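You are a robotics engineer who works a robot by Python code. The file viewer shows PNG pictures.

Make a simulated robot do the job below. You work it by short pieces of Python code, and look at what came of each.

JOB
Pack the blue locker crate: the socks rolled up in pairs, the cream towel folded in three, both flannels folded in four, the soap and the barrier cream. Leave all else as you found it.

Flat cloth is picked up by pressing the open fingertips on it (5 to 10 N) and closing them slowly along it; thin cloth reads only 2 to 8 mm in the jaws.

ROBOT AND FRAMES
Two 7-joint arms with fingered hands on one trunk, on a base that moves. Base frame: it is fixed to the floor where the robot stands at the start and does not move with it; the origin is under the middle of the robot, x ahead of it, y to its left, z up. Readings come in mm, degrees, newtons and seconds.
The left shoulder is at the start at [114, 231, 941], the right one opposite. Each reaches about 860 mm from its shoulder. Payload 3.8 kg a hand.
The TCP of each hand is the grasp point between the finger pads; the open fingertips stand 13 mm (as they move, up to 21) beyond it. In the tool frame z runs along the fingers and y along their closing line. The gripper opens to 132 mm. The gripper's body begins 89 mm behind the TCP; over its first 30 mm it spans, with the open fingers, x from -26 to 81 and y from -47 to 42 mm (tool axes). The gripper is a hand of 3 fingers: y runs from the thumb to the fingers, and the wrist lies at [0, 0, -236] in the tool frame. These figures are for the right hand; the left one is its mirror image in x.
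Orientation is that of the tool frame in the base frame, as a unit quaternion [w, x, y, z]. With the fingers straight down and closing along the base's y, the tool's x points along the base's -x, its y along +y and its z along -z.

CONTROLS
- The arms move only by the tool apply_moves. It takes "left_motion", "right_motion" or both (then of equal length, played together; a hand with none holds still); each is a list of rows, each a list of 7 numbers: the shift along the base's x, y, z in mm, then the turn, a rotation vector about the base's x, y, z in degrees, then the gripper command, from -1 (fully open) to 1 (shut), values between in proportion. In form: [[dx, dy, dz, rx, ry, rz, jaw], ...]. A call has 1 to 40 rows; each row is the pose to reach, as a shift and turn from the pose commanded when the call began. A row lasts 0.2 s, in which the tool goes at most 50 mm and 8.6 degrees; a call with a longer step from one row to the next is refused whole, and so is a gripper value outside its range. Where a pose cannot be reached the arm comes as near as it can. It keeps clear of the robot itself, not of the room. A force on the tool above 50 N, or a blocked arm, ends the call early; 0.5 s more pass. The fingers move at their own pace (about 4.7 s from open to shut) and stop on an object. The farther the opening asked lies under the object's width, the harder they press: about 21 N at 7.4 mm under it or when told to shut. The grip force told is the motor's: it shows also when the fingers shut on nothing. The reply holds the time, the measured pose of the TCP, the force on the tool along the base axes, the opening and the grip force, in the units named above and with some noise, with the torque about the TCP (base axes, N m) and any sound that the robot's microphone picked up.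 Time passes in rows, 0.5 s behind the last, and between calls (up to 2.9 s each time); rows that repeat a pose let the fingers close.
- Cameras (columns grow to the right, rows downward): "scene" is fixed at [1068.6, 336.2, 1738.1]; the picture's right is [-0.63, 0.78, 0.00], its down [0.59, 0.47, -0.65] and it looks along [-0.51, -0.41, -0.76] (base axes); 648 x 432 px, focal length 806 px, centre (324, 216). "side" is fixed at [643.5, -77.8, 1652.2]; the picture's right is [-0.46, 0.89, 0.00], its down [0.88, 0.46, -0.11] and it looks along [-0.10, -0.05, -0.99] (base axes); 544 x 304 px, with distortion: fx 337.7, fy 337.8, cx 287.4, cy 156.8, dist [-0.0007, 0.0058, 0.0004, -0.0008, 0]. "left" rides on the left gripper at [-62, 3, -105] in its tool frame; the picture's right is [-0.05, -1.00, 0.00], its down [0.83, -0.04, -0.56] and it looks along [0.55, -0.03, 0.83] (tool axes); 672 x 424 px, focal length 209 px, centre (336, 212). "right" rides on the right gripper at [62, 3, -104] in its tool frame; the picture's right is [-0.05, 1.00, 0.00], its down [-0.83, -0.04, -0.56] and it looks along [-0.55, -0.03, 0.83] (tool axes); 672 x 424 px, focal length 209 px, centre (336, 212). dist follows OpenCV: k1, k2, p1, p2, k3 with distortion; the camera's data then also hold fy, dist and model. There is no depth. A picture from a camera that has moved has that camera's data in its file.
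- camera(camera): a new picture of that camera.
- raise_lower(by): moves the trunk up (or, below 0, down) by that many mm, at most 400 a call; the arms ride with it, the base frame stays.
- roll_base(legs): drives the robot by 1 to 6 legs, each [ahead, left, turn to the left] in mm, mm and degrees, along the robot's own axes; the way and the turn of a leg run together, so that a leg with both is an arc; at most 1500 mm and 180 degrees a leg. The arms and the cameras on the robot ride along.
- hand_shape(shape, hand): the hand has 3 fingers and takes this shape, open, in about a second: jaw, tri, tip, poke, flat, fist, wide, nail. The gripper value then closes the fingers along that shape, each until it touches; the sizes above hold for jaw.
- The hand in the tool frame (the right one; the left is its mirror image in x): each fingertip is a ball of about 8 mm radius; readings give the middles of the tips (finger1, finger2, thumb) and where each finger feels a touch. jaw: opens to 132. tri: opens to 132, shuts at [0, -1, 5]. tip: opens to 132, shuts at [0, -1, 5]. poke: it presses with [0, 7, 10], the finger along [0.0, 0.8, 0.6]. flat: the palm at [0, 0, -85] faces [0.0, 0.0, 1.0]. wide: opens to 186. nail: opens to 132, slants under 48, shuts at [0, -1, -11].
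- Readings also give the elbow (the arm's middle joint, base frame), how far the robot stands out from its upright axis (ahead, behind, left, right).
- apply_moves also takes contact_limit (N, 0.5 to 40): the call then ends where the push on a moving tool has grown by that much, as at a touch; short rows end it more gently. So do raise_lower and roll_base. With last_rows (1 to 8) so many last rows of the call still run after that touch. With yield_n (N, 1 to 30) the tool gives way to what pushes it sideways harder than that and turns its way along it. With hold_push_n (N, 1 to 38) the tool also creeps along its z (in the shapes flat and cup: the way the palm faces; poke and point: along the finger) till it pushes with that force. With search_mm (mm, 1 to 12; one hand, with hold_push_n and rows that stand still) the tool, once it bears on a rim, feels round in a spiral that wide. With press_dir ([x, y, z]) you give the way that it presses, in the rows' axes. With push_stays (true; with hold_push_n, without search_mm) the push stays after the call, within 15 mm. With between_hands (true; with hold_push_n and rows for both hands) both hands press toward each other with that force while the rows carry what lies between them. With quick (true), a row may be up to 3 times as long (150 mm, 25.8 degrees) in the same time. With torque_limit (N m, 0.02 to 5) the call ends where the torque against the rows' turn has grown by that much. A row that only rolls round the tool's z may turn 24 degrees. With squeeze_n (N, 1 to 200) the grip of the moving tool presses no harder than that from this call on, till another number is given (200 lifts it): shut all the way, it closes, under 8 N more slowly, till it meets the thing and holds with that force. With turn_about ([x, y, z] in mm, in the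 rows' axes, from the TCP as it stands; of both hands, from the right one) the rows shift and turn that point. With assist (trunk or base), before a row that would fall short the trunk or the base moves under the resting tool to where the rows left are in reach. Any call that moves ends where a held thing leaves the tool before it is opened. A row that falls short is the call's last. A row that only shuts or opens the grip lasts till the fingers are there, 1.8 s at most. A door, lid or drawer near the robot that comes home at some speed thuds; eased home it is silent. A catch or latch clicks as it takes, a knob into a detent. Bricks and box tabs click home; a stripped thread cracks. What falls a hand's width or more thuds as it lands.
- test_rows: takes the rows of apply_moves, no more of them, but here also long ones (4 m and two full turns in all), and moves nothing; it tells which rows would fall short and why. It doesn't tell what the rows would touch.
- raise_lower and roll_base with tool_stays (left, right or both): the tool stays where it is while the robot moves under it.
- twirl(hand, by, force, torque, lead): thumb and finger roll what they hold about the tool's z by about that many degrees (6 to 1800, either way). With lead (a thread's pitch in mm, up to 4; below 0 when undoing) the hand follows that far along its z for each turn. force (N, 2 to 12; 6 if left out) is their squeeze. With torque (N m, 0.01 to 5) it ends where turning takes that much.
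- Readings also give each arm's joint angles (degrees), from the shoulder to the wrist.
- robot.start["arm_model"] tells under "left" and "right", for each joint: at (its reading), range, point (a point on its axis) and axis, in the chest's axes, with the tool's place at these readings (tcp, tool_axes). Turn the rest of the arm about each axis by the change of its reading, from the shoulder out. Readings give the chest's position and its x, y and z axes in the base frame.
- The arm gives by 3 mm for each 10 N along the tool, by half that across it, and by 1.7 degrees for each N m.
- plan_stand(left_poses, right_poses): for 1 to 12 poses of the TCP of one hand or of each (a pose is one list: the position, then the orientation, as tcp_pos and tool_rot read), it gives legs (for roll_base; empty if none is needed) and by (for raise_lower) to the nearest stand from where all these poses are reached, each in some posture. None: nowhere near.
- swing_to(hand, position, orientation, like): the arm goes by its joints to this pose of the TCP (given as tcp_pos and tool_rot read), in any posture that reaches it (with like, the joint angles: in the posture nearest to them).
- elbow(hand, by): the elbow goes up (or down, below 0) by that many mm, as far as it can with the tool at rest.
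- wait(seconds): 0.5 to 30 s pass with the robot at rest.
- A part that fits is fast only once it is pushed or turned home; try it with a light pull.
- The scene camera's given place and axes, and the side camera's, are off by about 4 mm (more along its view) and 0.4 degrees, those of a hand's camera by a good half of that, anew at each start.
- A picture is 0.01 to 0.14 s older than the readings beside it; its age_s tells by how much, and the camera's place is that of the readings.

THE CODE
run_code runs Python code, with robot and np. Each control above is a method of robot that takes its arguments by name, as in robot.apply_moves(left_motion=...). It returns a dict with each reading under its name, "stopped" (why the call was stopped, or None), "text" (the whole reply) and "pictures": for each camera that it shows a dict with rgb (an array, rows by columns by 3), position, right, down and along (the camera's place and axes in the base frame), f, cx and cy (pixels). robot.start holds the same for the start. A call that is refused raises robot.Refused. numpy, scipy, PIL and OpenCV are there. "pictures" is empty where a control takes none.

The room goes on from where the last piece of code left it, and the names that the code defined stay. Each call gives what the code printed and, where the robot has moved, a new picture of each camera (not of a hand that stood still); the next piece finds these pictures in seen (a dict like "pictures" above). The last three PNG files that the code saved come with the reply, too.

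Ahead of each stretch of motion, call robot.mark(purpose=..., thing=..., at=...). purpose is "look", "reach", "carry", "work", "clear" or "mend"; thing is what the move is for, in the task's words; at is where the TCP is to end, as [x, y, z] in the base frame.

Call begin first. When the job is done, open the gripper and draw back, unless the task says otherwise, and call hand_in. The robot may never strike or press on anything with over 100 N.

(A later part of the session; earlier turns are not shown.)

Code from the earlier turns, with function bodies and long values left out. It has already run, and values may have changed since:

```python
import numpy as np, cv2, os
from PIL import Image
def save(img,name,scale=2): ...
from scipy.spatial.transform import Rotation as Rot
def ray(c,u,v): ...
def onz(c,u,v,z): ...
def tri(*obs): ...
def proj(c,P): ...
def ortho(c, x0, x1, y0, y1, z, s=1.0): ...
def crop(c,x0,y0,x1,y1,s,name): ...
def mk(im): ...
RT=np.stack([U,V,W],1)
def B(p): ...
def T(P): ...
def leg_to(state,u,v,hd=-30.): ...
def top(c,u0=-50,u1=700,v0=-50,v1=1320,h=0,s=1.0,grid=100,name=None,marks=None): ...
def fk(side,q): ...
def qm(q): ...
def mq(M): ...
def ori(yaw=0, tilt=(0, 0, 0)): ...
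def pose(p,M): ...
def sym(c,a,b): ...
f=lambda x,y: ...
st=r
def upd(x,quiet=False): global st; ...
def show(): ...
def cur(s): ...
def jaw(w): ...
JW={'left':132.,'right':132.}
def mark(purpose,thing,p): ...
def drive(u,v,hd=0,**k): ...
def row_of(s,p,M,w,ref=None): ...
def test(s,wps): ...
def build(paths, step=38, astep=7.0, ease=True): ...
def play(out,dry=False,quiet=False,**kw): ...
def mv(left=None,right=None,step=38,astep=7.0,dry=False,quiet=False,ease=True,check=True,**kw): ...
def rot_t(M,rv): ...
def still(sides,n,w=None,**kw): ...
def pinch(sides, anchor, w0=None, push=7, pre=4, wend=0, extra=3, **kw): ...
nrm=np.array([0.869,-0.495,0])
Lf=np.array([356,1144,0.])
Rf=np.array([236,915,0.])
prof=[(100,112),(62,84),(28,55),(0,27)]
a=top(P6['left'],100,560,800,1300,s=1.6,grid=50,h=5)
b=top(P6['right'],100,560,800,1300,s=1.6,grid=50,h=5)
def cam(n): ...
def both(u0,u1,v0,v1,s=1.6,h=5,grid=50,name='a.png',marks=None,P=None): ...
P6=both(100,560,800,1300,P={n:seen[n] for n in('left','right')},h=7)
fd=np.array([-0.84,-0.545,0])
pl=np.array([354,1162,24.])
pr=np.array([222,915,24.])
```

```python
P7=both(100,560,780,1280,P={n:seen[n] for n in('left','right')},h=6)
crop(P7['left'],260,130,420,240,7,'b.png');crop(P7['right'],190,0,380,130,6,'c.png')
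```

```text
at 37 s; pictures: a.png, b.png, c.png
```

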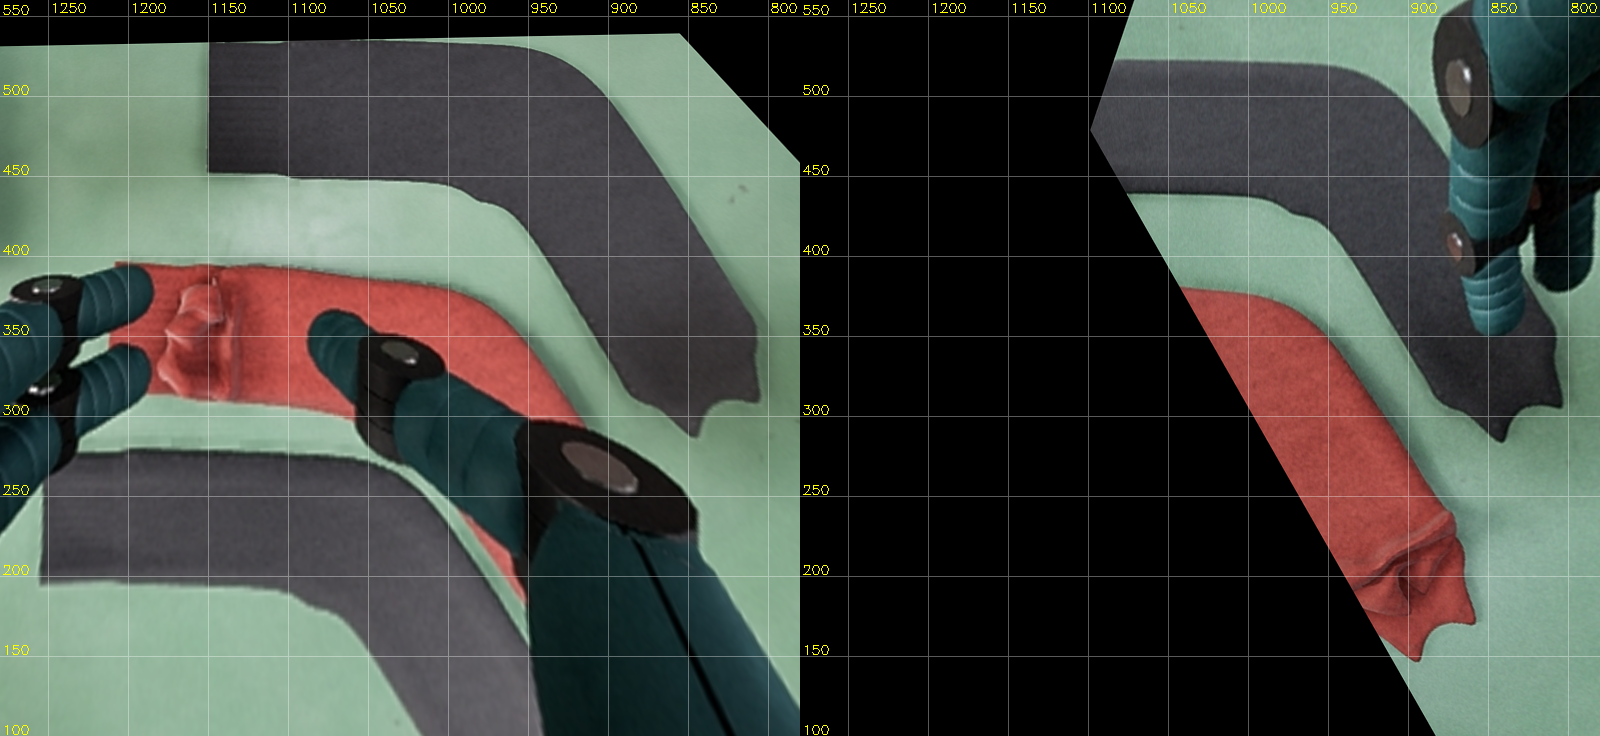

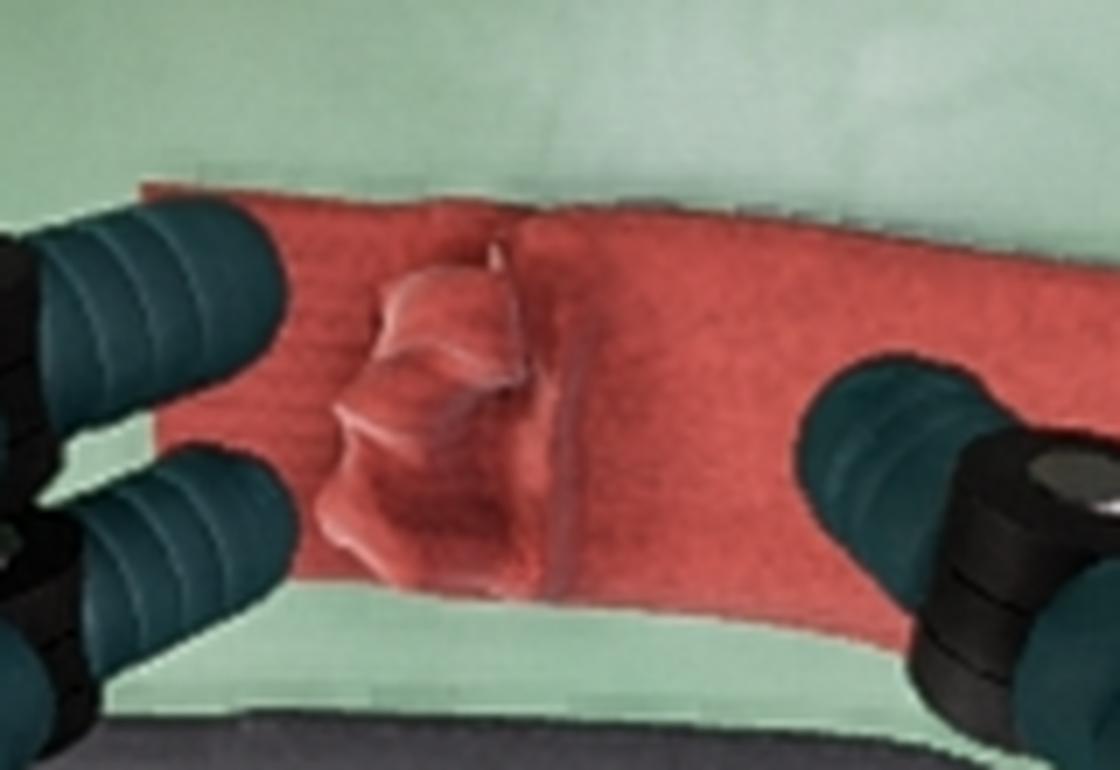

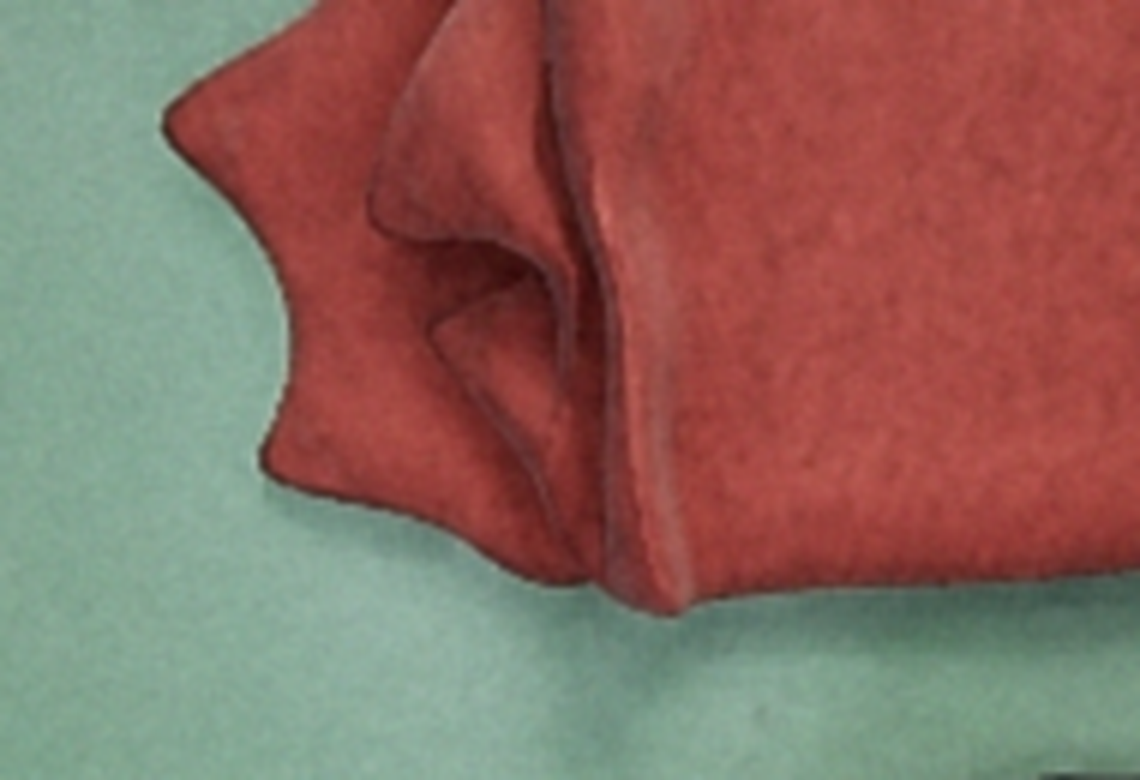

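```python
def og(yaw,tilt=(0,0,0),th=1.8):
    return ori(yaw,tilt)@Rot.from_euler('x',-th,degrees=True).as_matrix()
print((RT.T@og(0))[:,1]*100)
mark('reach','the far dark sock (cuff and toe)',[493,1113,19])
mv(left=[([485,1123,70],og(-2),24),([493,1121,23],og(-2),24,22)],right=[([335,850,70],og(-57),24),([341,850,23],og(-57),24,22)],quiet=True)
pinch(['left','right'],{'left':-1,'right':1},push=6,pre=3,extra=3)
print(st['left_fingertips'],st['right_fingertips'])
```

```text
[ -0.  100.    3.1]
6 rows: every row is in reach
t 41.2 stopped None | base [-129.1  927.3] -9.3 chest z 1165.1
  left [ 494.  1110.6   18.7] z [   0.    3. -100.] y [  3. 100.   3.] w 0.0 gf 20.8 F [-0.6 -0.2  4.5] q [ 88.  53. -85.  67. -86.  74. -51.]
  right [350.2 855.7  17.8] z [   3.    2. -100.] y [83. 55.  3.] w 0.0 gf 20.6 F [0.1 0.  4.2] q [ 98.  30. -90.  84.  90. -71.  31.]
   > left joints allow a turn about the tool's z of: [120.0, -220.0]
   > right joints allow a turn about the tool's z of: [140.0, -200.0]
[[-12.2, 5.0, 5.4], [11.5, 5.8, 6.3], [-0.1, -8.6, 5.1]] [[11.4, 3.7, 4.9], [-12.4, 5.0, 5.3], [0.3, -7.4, 4.7]]
at 41 s; pictures: scene, right, left, side
```

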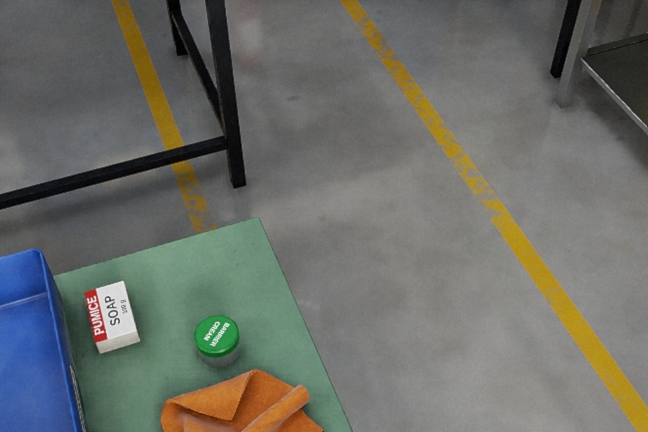

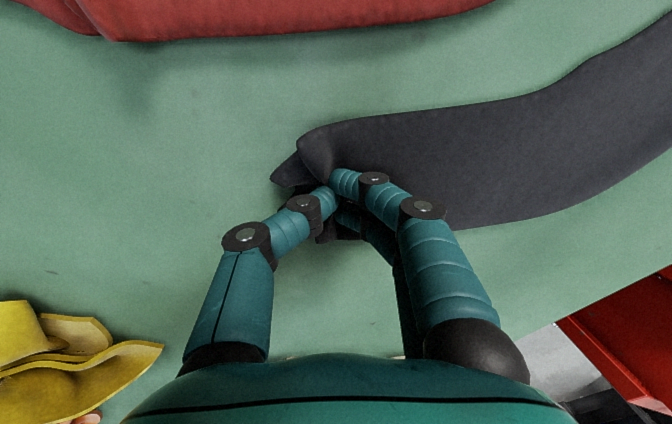

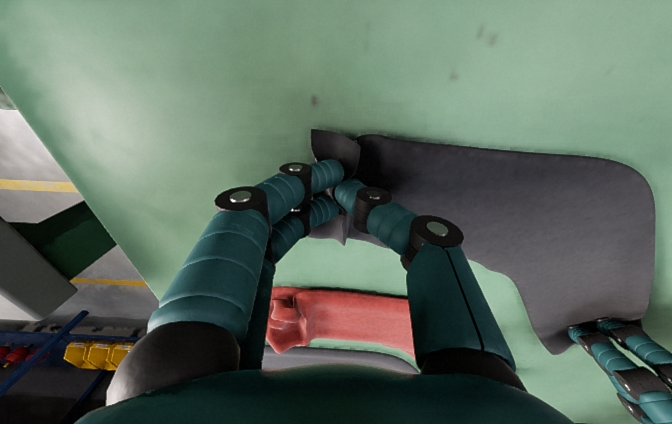

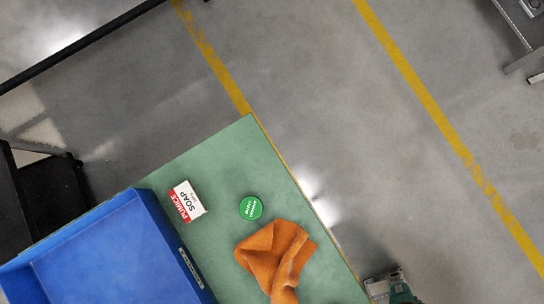

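```python
Lf=np.array([237,1219,0.]); Rf=np.array([90,958,0.])
mark('carry','the far dark sock onto its mate',Lf+[0,0,26])
mv(left=[([494,1108,90],),([488,1104,172],)],right=[([352,857,90],),([330,862,172],)],step=30,quiet=True)
drive(-240,920,0)
```

```text
7 rows: every row is in reach
t 45.2 stopped None | base [-233.7  919.4] 0.2 chest z 1164.6
  left [ 341.4 1194.7  168.9] z [  -0.    3. -100.] y [-13.  99.   3.] w 0.0 gf 21.1 F [-0.2 -0.1  0. ] q [100.  60. -80.  72. -81.  89. -49.]
  right [225.1 929.1 170. ] z [   3.    2. -100.] y [74. 68.  3.] w 0.0 gf 20.6 F [ 0.3  0.2 -0.3] q [110.  38. -82.  92. 101. -83.  35.]
at 45 s; pictures: scene, right, left, side
```

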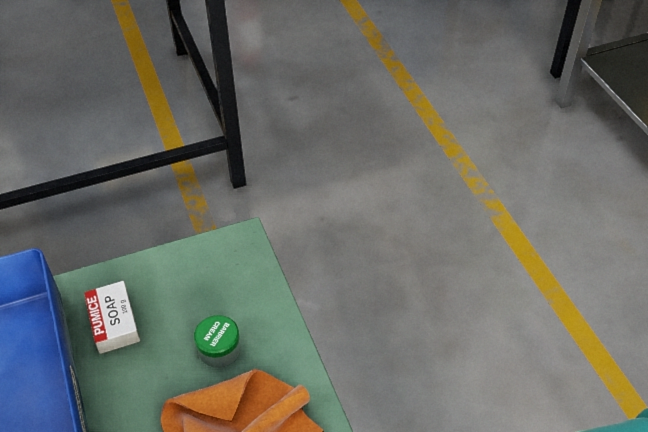

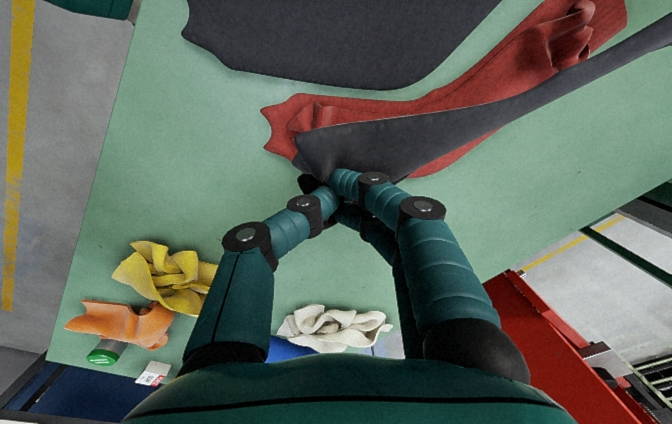

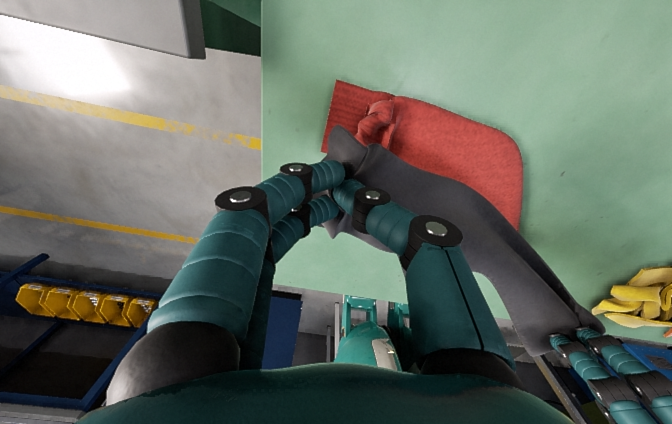

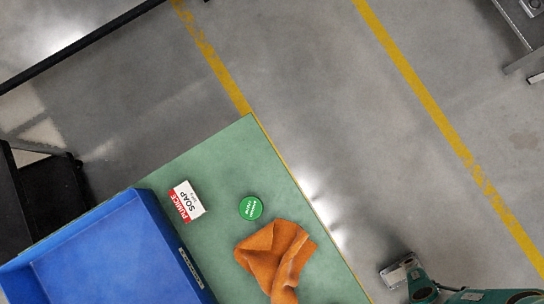

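```python
P8=both(0,460,800,1300,P={n:seen[n] for n in('left','right')},h=5)
def joint_yz(c,side,px,xt):
    # point seen at px that lies at tool x = xt
    p,d=ray(c,*px); M=qm(st[side+'_tool_rot']); t=np.array(st[side+'_tcp_pos'])
    p=M.T@(p-t); d=M.T@d; return p+d*(xt-p[0])/d[0]
for px,xt in [((295,168),-22),((372,196),-10),((240,195),-23),((437,229),-11)]: print(joint_yz(seen['left'],'left',px,xt))
```

```text
[-22.   20.6  -8.7]
[-10.  -18.6 -11.7]
[-23.   35.6 -39. ]
[-11.  -41.1 -38.8]
at 45 s; pictures: a.png
```

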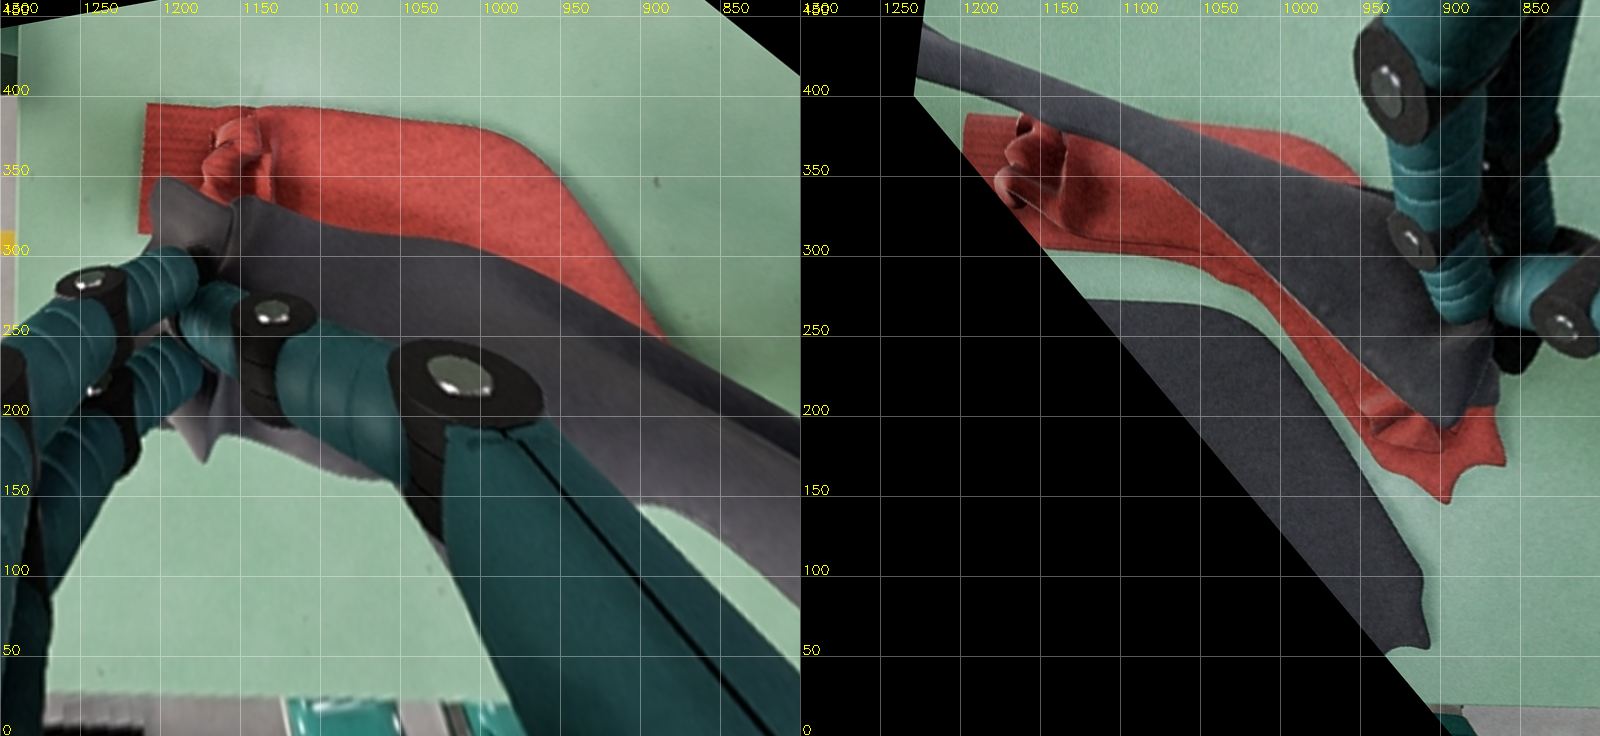

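```python
prof=[(90,125),(58,88),(26,55),(0,25)]
mv(left=[(Lf+nrm*a+[0,0,h],og(-2)) for a,h in prof],right=[(Rf+nrm*a+[0,0,h],og(-57)) for a,h in prof],step=22)
P9=both(0,400,850,1300,h=7)
```

```text
11 rows: every row is in reach
t 49.0 stopped None | base [-233.9  919.3] 0.2 chest z 1165.5
  left [ 235.9 1218.5   25. ] z [   0.    3. -100.] y [  3. 100.   3.] w 0.0 gf 21.0 F [-0.2 -0.4  0.5] q [ 84.  71. -84. 101. -92.  72. -44.]
  right [ 89.  957.9  25.3] z [   3.    2. -100.] y [84. 54.  3.] w 0.0 gf 21.5 F [ 0.2 -0.1  0.3] q [101.  28. -92. 112.  81. -72.  74.]
   > left joints allow a turn about the tool's z of: [120.0, -210.0]
   > right joints allow a turn about the tool's z of: [100.0, -240.0]
at 49 s; pictures: scene, right, left, side, a.png
```

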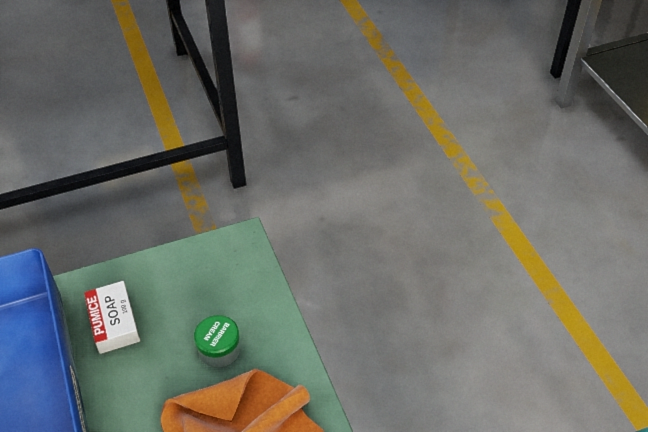

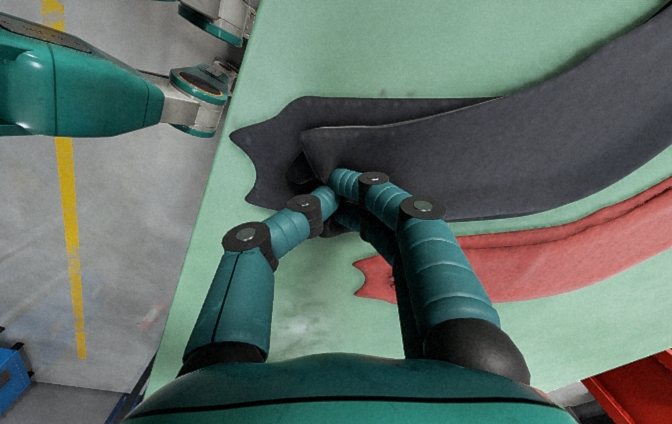

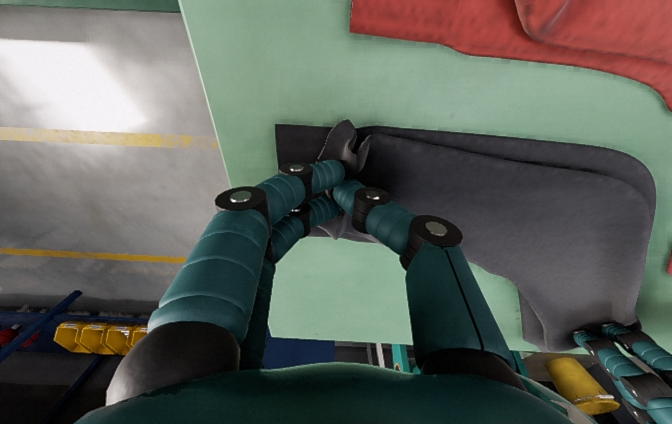

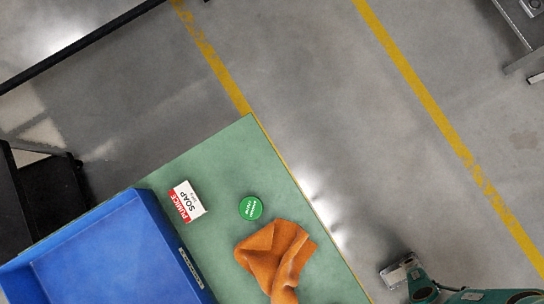

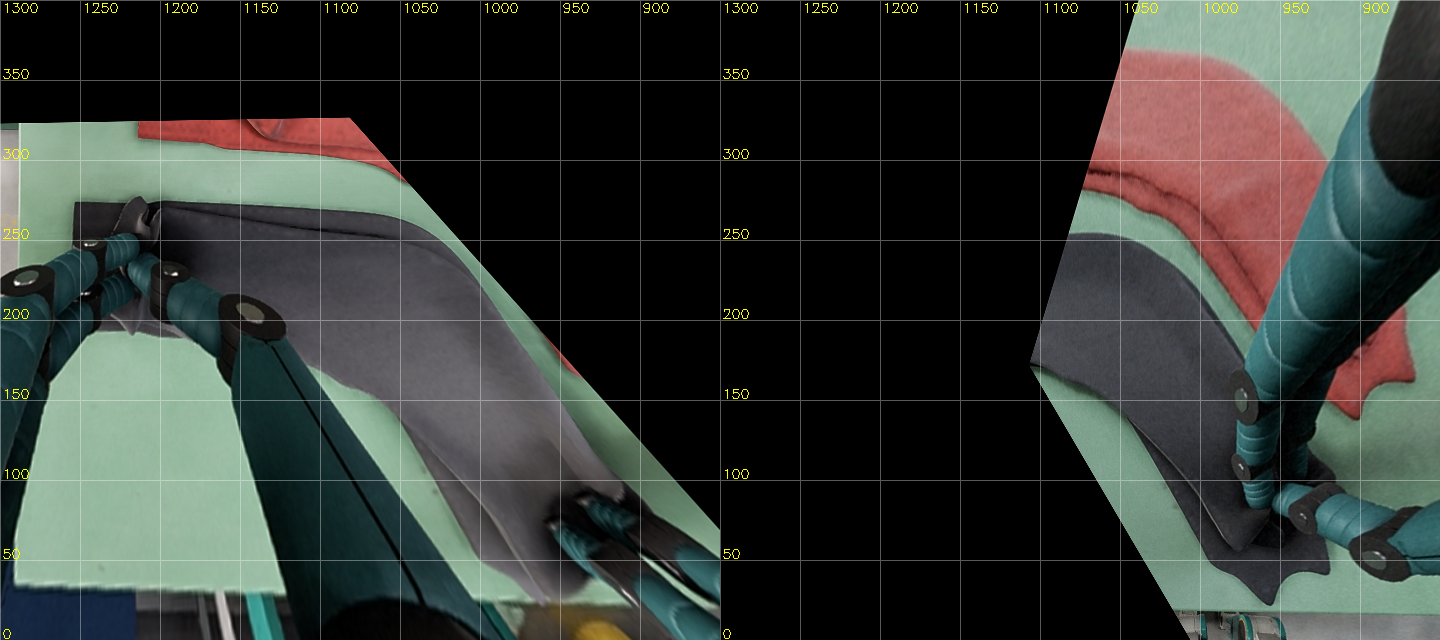

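```python
def aim(M,d):
    d=RT@(np.array(d,float)/np.linalg.norm(d)); z=M[:,2]; ax=np.cross(z,d); a=np.arctan2(np.linalg.norm(ax),z@d)
    return Rot.from_rotvec(ax/np.linalg.norm(ax)*a).as_matrix()@M
mark('clear','the dark socks',[355,1196,70])
pl=np.array([236,1221,21.]);pr=np.array([88,963,21.])
MP=aim(ori(-57),[150,300,-230])
mv(left=[(pl,None,0,5),(pl+[0,12,0],None,28,2.5),(pl+[8,10,45],None,28,25),([320,1205,85],og(2),22),([355,1196,70],og(2),22)],
   right=[(pr,None,0,5),(pr+fd*12,None,28,2.5),(pr+fd*10+[0,0,45],None,28,25),([130,860,140],aim(ori(-57),[100,150,-260]),60),([150,770,180],MP,60)],ease=False)
P10=both(100,460,900,1300,h=7,s=2)
```

```text
16 rows: every row is in reach
t 53.1 stopped None | base [-234.   919.3] 0.2 chest z 1165.5
  left [ 355.1 1196.2   69.8] z [  -0.    4. -100.] y [ -3. 100.   4.] w 21.5 gf 0.1 F [-0.4 -0.1  0.1] q [ 92.  54. -82.  66. -86.  81. -56.]
  right [150.3 769.9 180.2] z [ 37.  74. -56.] y [67. 21. 71.] w 59.4 gf 0.2 F [0.2 0.1 0.2] q [ 84. 101. -86. 139. 110. -13.   5.]
   > left joints allow a turn about the tool's z of: [110.0, -230.0]
   > right joints allow a turn about the tool's z of: [220.0, -180.0]
at 53 s; pictures: scene, right, left, side, a.png
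```

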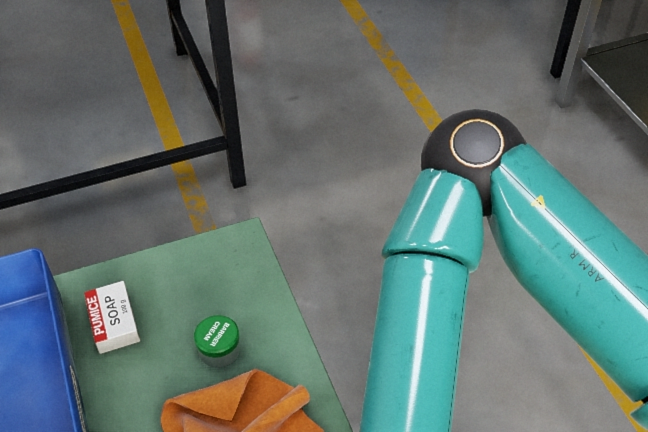

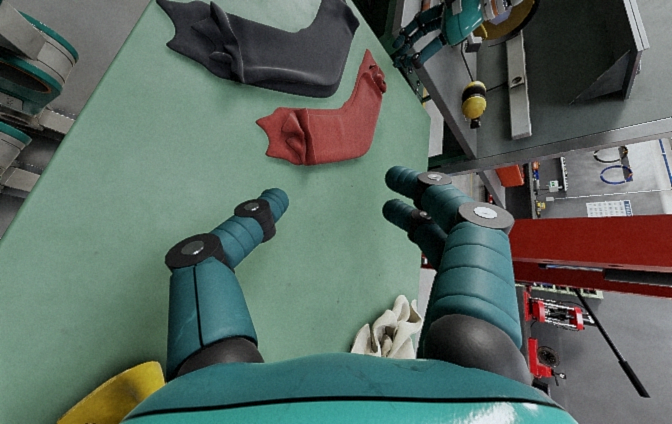

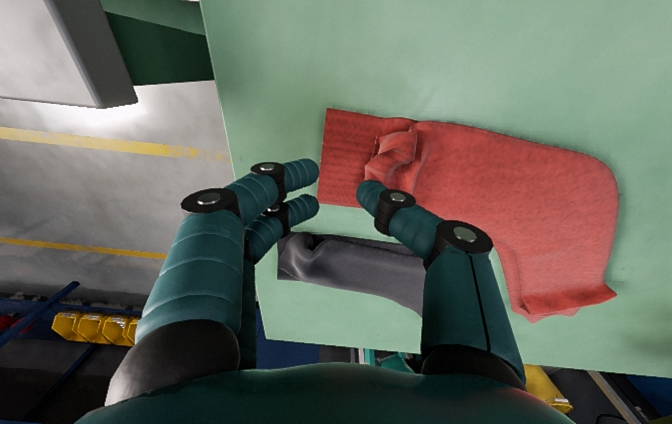

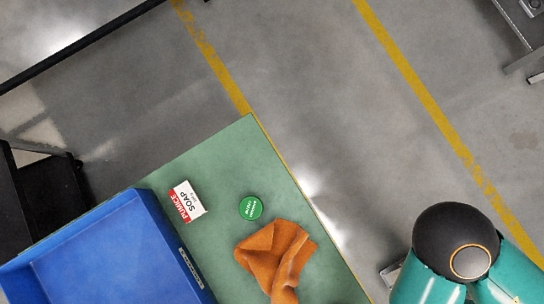

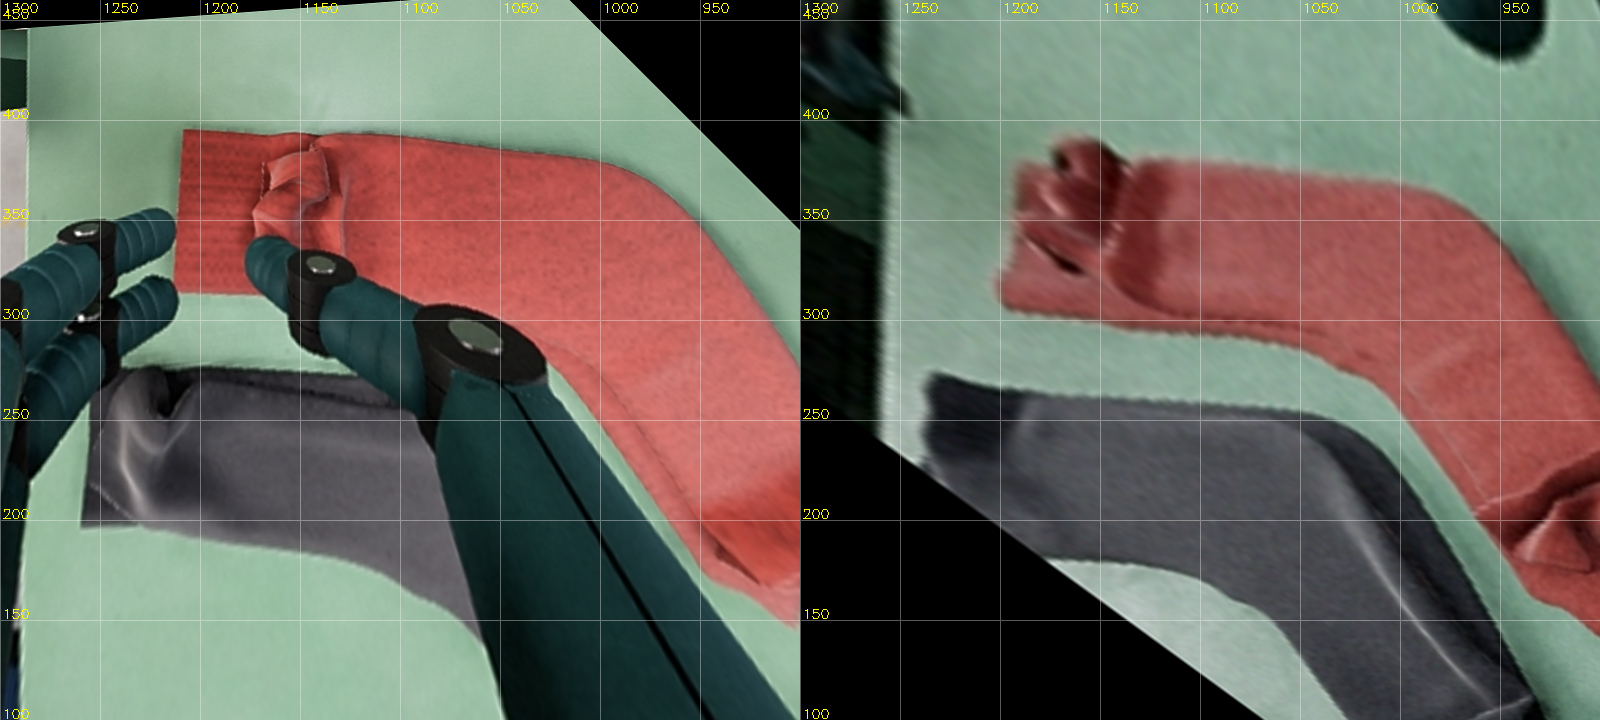

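```python
def fdir(yaw): a=np.radians(yaw); return np.array([np.sin(a),-np.cos(a),0])   # rolling direction = -tool y
Hh=np.array([0,0,1.])
mark('work','the red socks (first turn of the roll)',[352,1120,40])
mv(left=[([355,1195,22],og(2),17)],step=22,quiet=True)
pinch(['left'],{'left':-1},push=6,pre=3,extra=3)
p,_=cur('left'); f=fdir(2)
mv(left=[(p+f*4+Hh*18,og(2,th=8)),(p+f*30+Hh*34,og(2,th=25)),(p+f*66+Hh*22,og(2,th=40))],step=14,astep=6)
```

```text
3 rows: every row is in reach
t 56.8 stopped None | base [-234.   919.3] 0.2 chest z 1165.5
  left [ 356.1 1189.    18.7] z [  -0.    3. -100.] y [ -4. 100.   3.] w 0.0 gf 20.9 F [-0.5  0.1  3.9] q [ 88.  50. -83.  63. -87.  76. -56.]
  right [150.1 769.9 180.3] z [ 37.  74. -56.] y [67. 21. 71.] w 59.4 gf 0.0 F [ 0.3 -0.5  0.2] q [ 84. 101. -86. 139. 110. -13.   5.]
   > left joints allow a turn about the tool's z of: [110.0, -230.0]
8 rows: every row is in reach
t 58.8 stopped None | base [-234.   919.3] 0.2 chest z 1165.5
  left [ 357.3 1121.9   38.9] z [ -2.  64. -77.] y [-3. 77. 64.] w 0.0 gf 3.1 F [-0.5  0.1 -0.1] q [  97.   18.  -99.   41. -102.   97.  -45.]
  right [150.3 769.8 180.5] z [ 37.  74. -56.] y [67. 21. 71.] w 59.4 gf 0.1 F [ 0.1 -0.4 -0.2] q [ 84. 101. -86. 139. 110. -13.   5.]
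   > left joints allow a turn about the tool's z of: [120.0, -220.0]
at 59 s; pictures: scene, left, side
```

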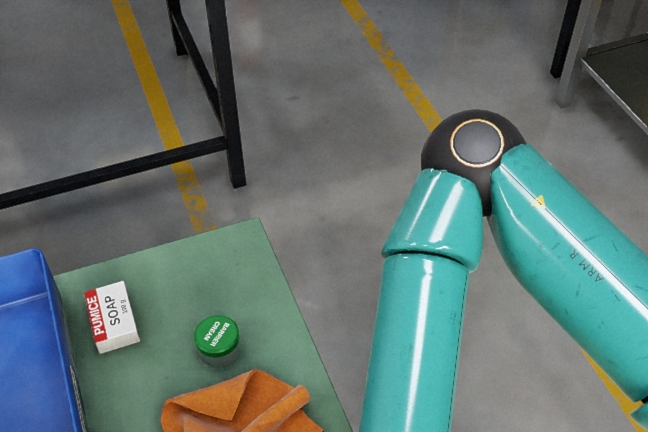

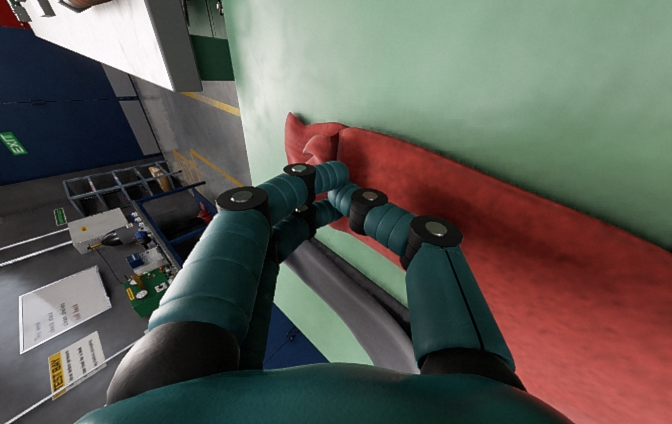

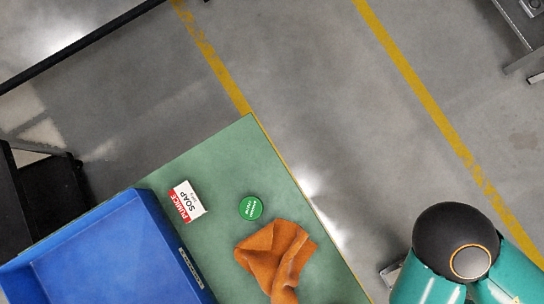

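```python
P11=both(250,460,1000,1300,h=7,s=2.6)
crop(P11['left'],250,90,450,260,6,'b.png');crop(P11['right'],300,20,440,140,7,'c.png')
```

```text
at 59 s; pictures: a.png, b.png, c.png
```

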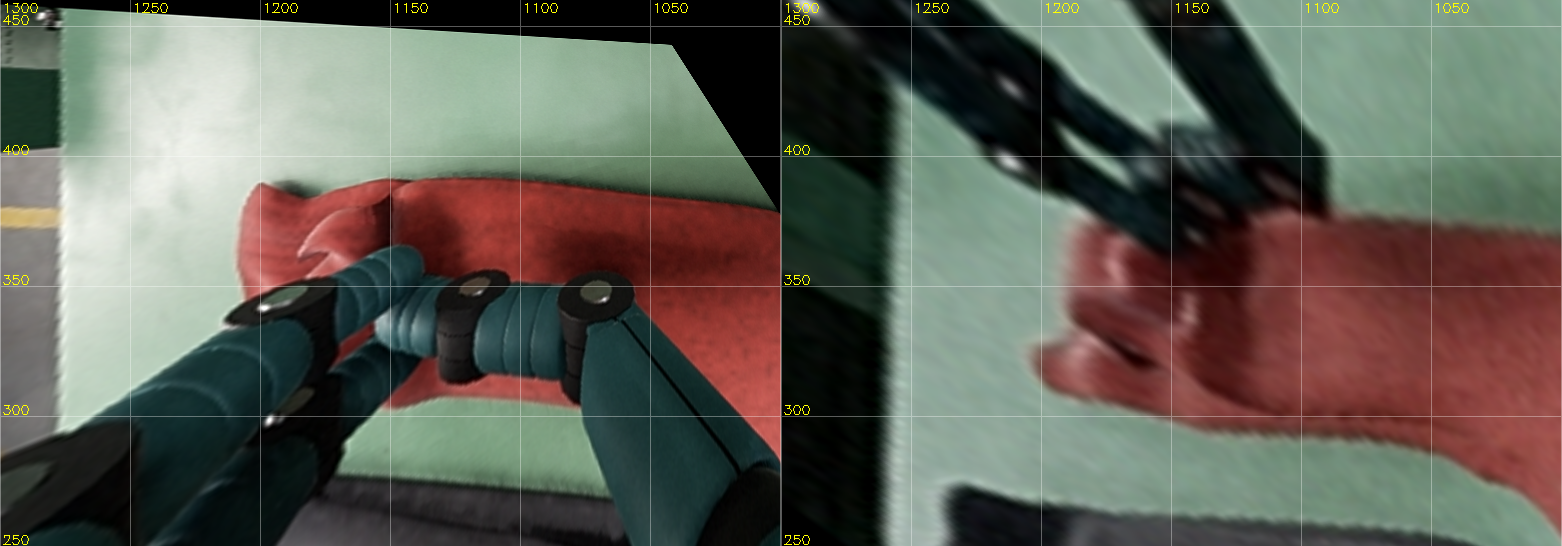

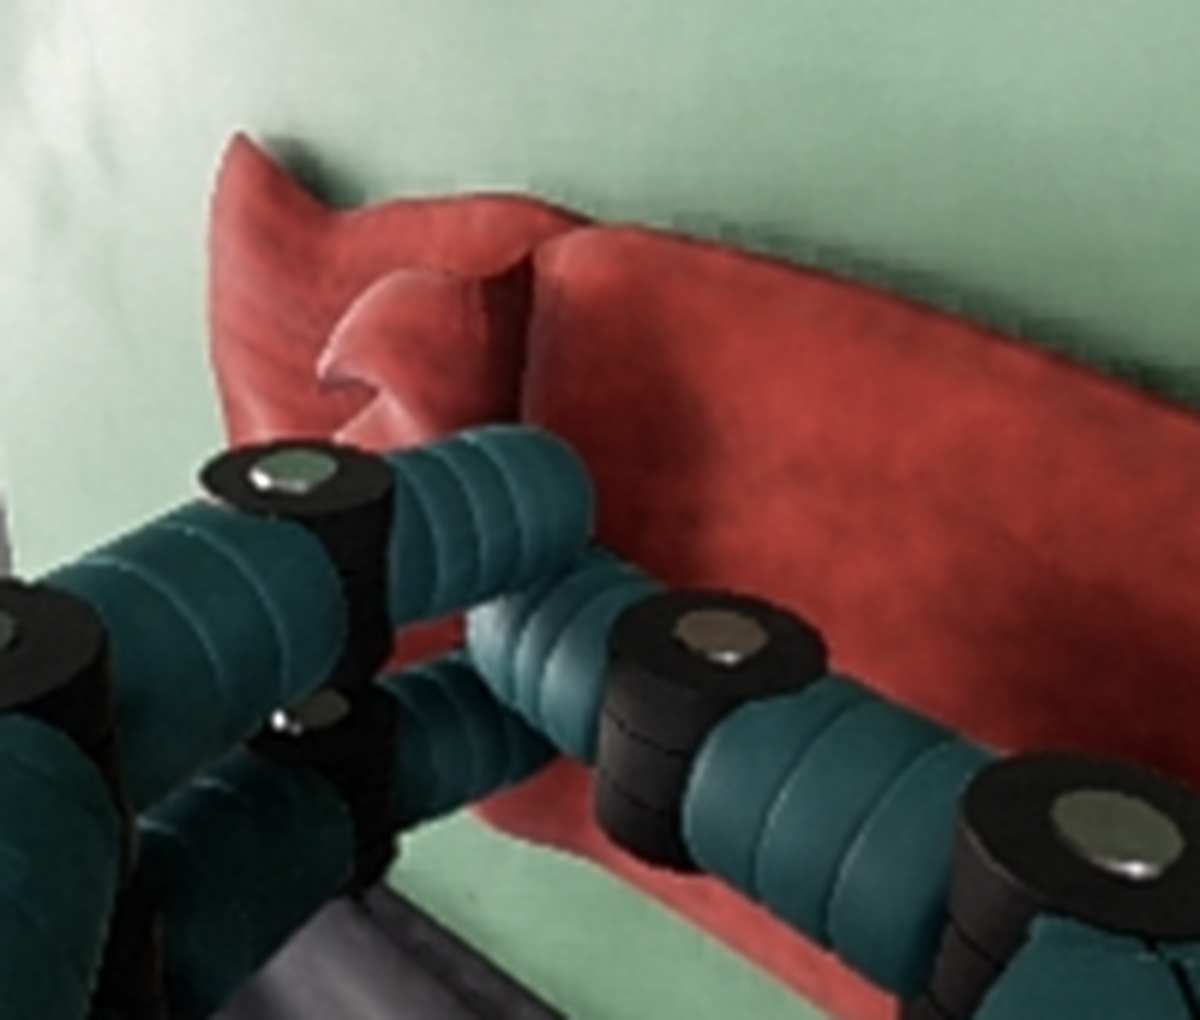

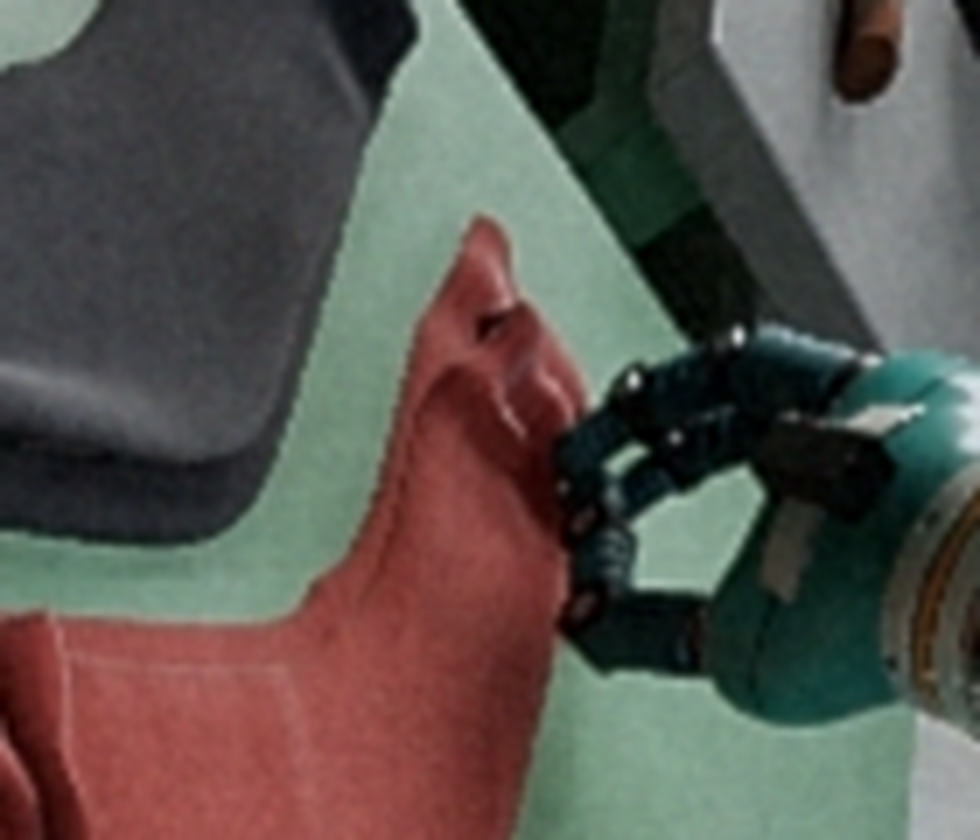

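```python
HT=2.5
def tcp_for(pf,yaw,w,tau,clear=0):
    # TCP so that the finger balls stand at pf (u,v) on the table
    f=fdir(yaw); t=np.radians(tau); a=w/2+8
    y=-f*np.cos(t)+Hh*np.sin(t); z=-f*np.sin(t)-Hh*np.cos(t)
    return np.array([pf[0],pf[1],HT+8+clear])-a*y-5*z
def scoop(s,yaw,tau,wend=0,wexp=8,anchor=1.0,push=4,pre=3,extra=3,**kw):
    # close with the fingers sliding on the table; anchor 1 keeps the thumb in place
    w=JW[s]; f=fdir(yaw); t=np.radians(tau); n=int(np.ceil((w-wend)/5.6))
    rows=[[0,0,0,0,0,0,jaw(w)]]*pre
    for i in range(1,n+extra+1):
        c=min(5.6*i,w-wexp)/2
        d=RT@(f*c*np.cos(t)*anchor+Hh*c*min(np.sin(t),0))
        rows.append([*map(float,d),0,0,0,jaw(wend)])
    JW[s]=wend
    x=upd(robot.apply_moves(**{s+'_motion':rows},hold_push_n=push,press_dir=[0,0,-1],**kw)); print(st[s+'_fingertips']); return x
mark('mend','the red socks (first turn of the roll)',[352,1150,20])
yaw=2; w=58; tau=-10
g=tcp_for([353,1210],yaw,w,tau,clear=4)
mv(left=[([356,1135,62],og(yaw,th=25),w,10),(g+[0,-5,42],og(yaw,th=0),w,10),(g,og(yaw,th=tau),w,14)],astep=6)
P12=both(250,460,1000,1300,h=7,s=2.6)
```

```text
11 rows: every row is in reach
t 61.5 stopped None | base [-234.   919.3] 0.2 chest z 1165.6
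  left [ 354.1 1175.7   26. ] z [  1. -17. -99.] y [ -3.  99. -17.] w 58.6 gf 0.1 F [-0.3  0.1  0.2] q [ 84.  54. -76.  65. -81.  73. -62.]
  right [150.3 769.9 180.5] z [ 37.  74. -56.] y [67. 21. 71.] w 59.4 gf 0.1 F [ 0.2 -0.3  0.2] q [ 84. 101. -86. 139. 110. -13.   5.]
   > left joints allow a turn about the tool's z of: [110.0, -240.0]
at 62 s; pictures: scene, left, side, a.png
```

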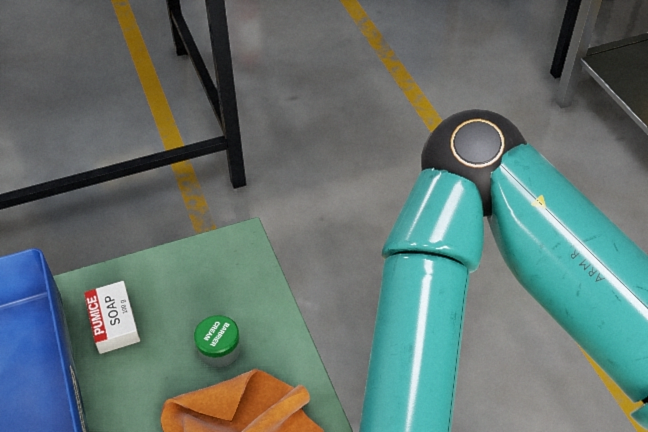

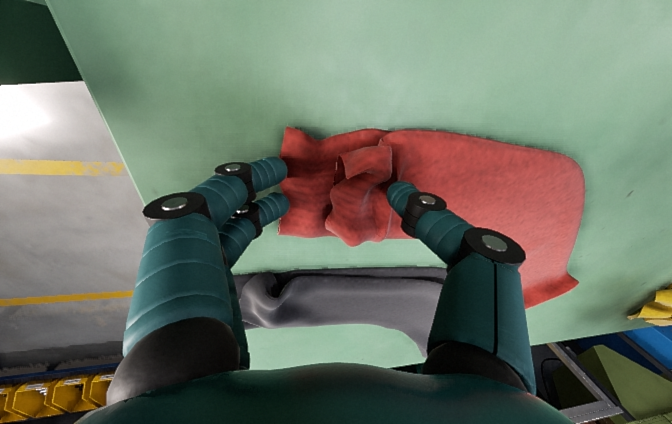

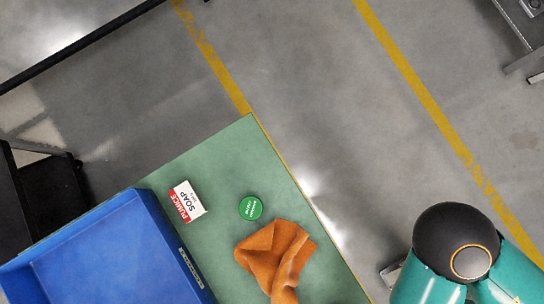

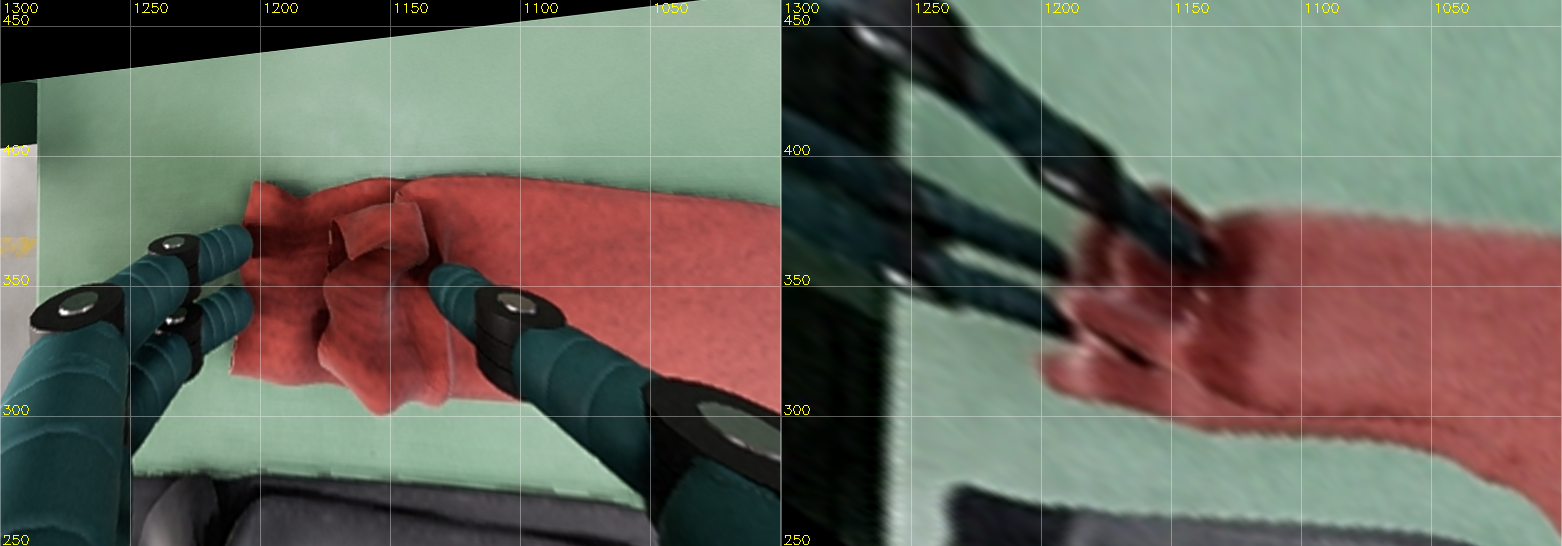

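```python
scoop('left',yaw,tau,push=5)
```

```text
t 65.5 stopped None | base [-233.9  919.3] 0.2 chest z 1165.5
  left [ 355.7 1150.9   19.7] z [  1. -18. -98.] y [ -3.  98. -18.] w 0.0 gf 15.7 F [-0.4  1.3  4.3] q [ 84.  51. -77.  64. -82.  72. -60.]
  right [150.  770.1 180.3] z [ 37.  74. -56.] y [67. 21. 71.] w 59.4 gf 0.1 F [ 0.1 -0.3 -0.1] q [ 84. 101. -86. 139. 110. -13.   5.]
   > left_touch: [-, [12.8, 6.6, 15.4], -]
   > left joints allow a turn about the tool's z of: [110.0, -230.0]
[[-11.1, 8.2, 6.0], [11.9, 6.8, 6.0], [0.1, -13.6, 5.7]]
at 66 s; pictures: scene, left, side
```

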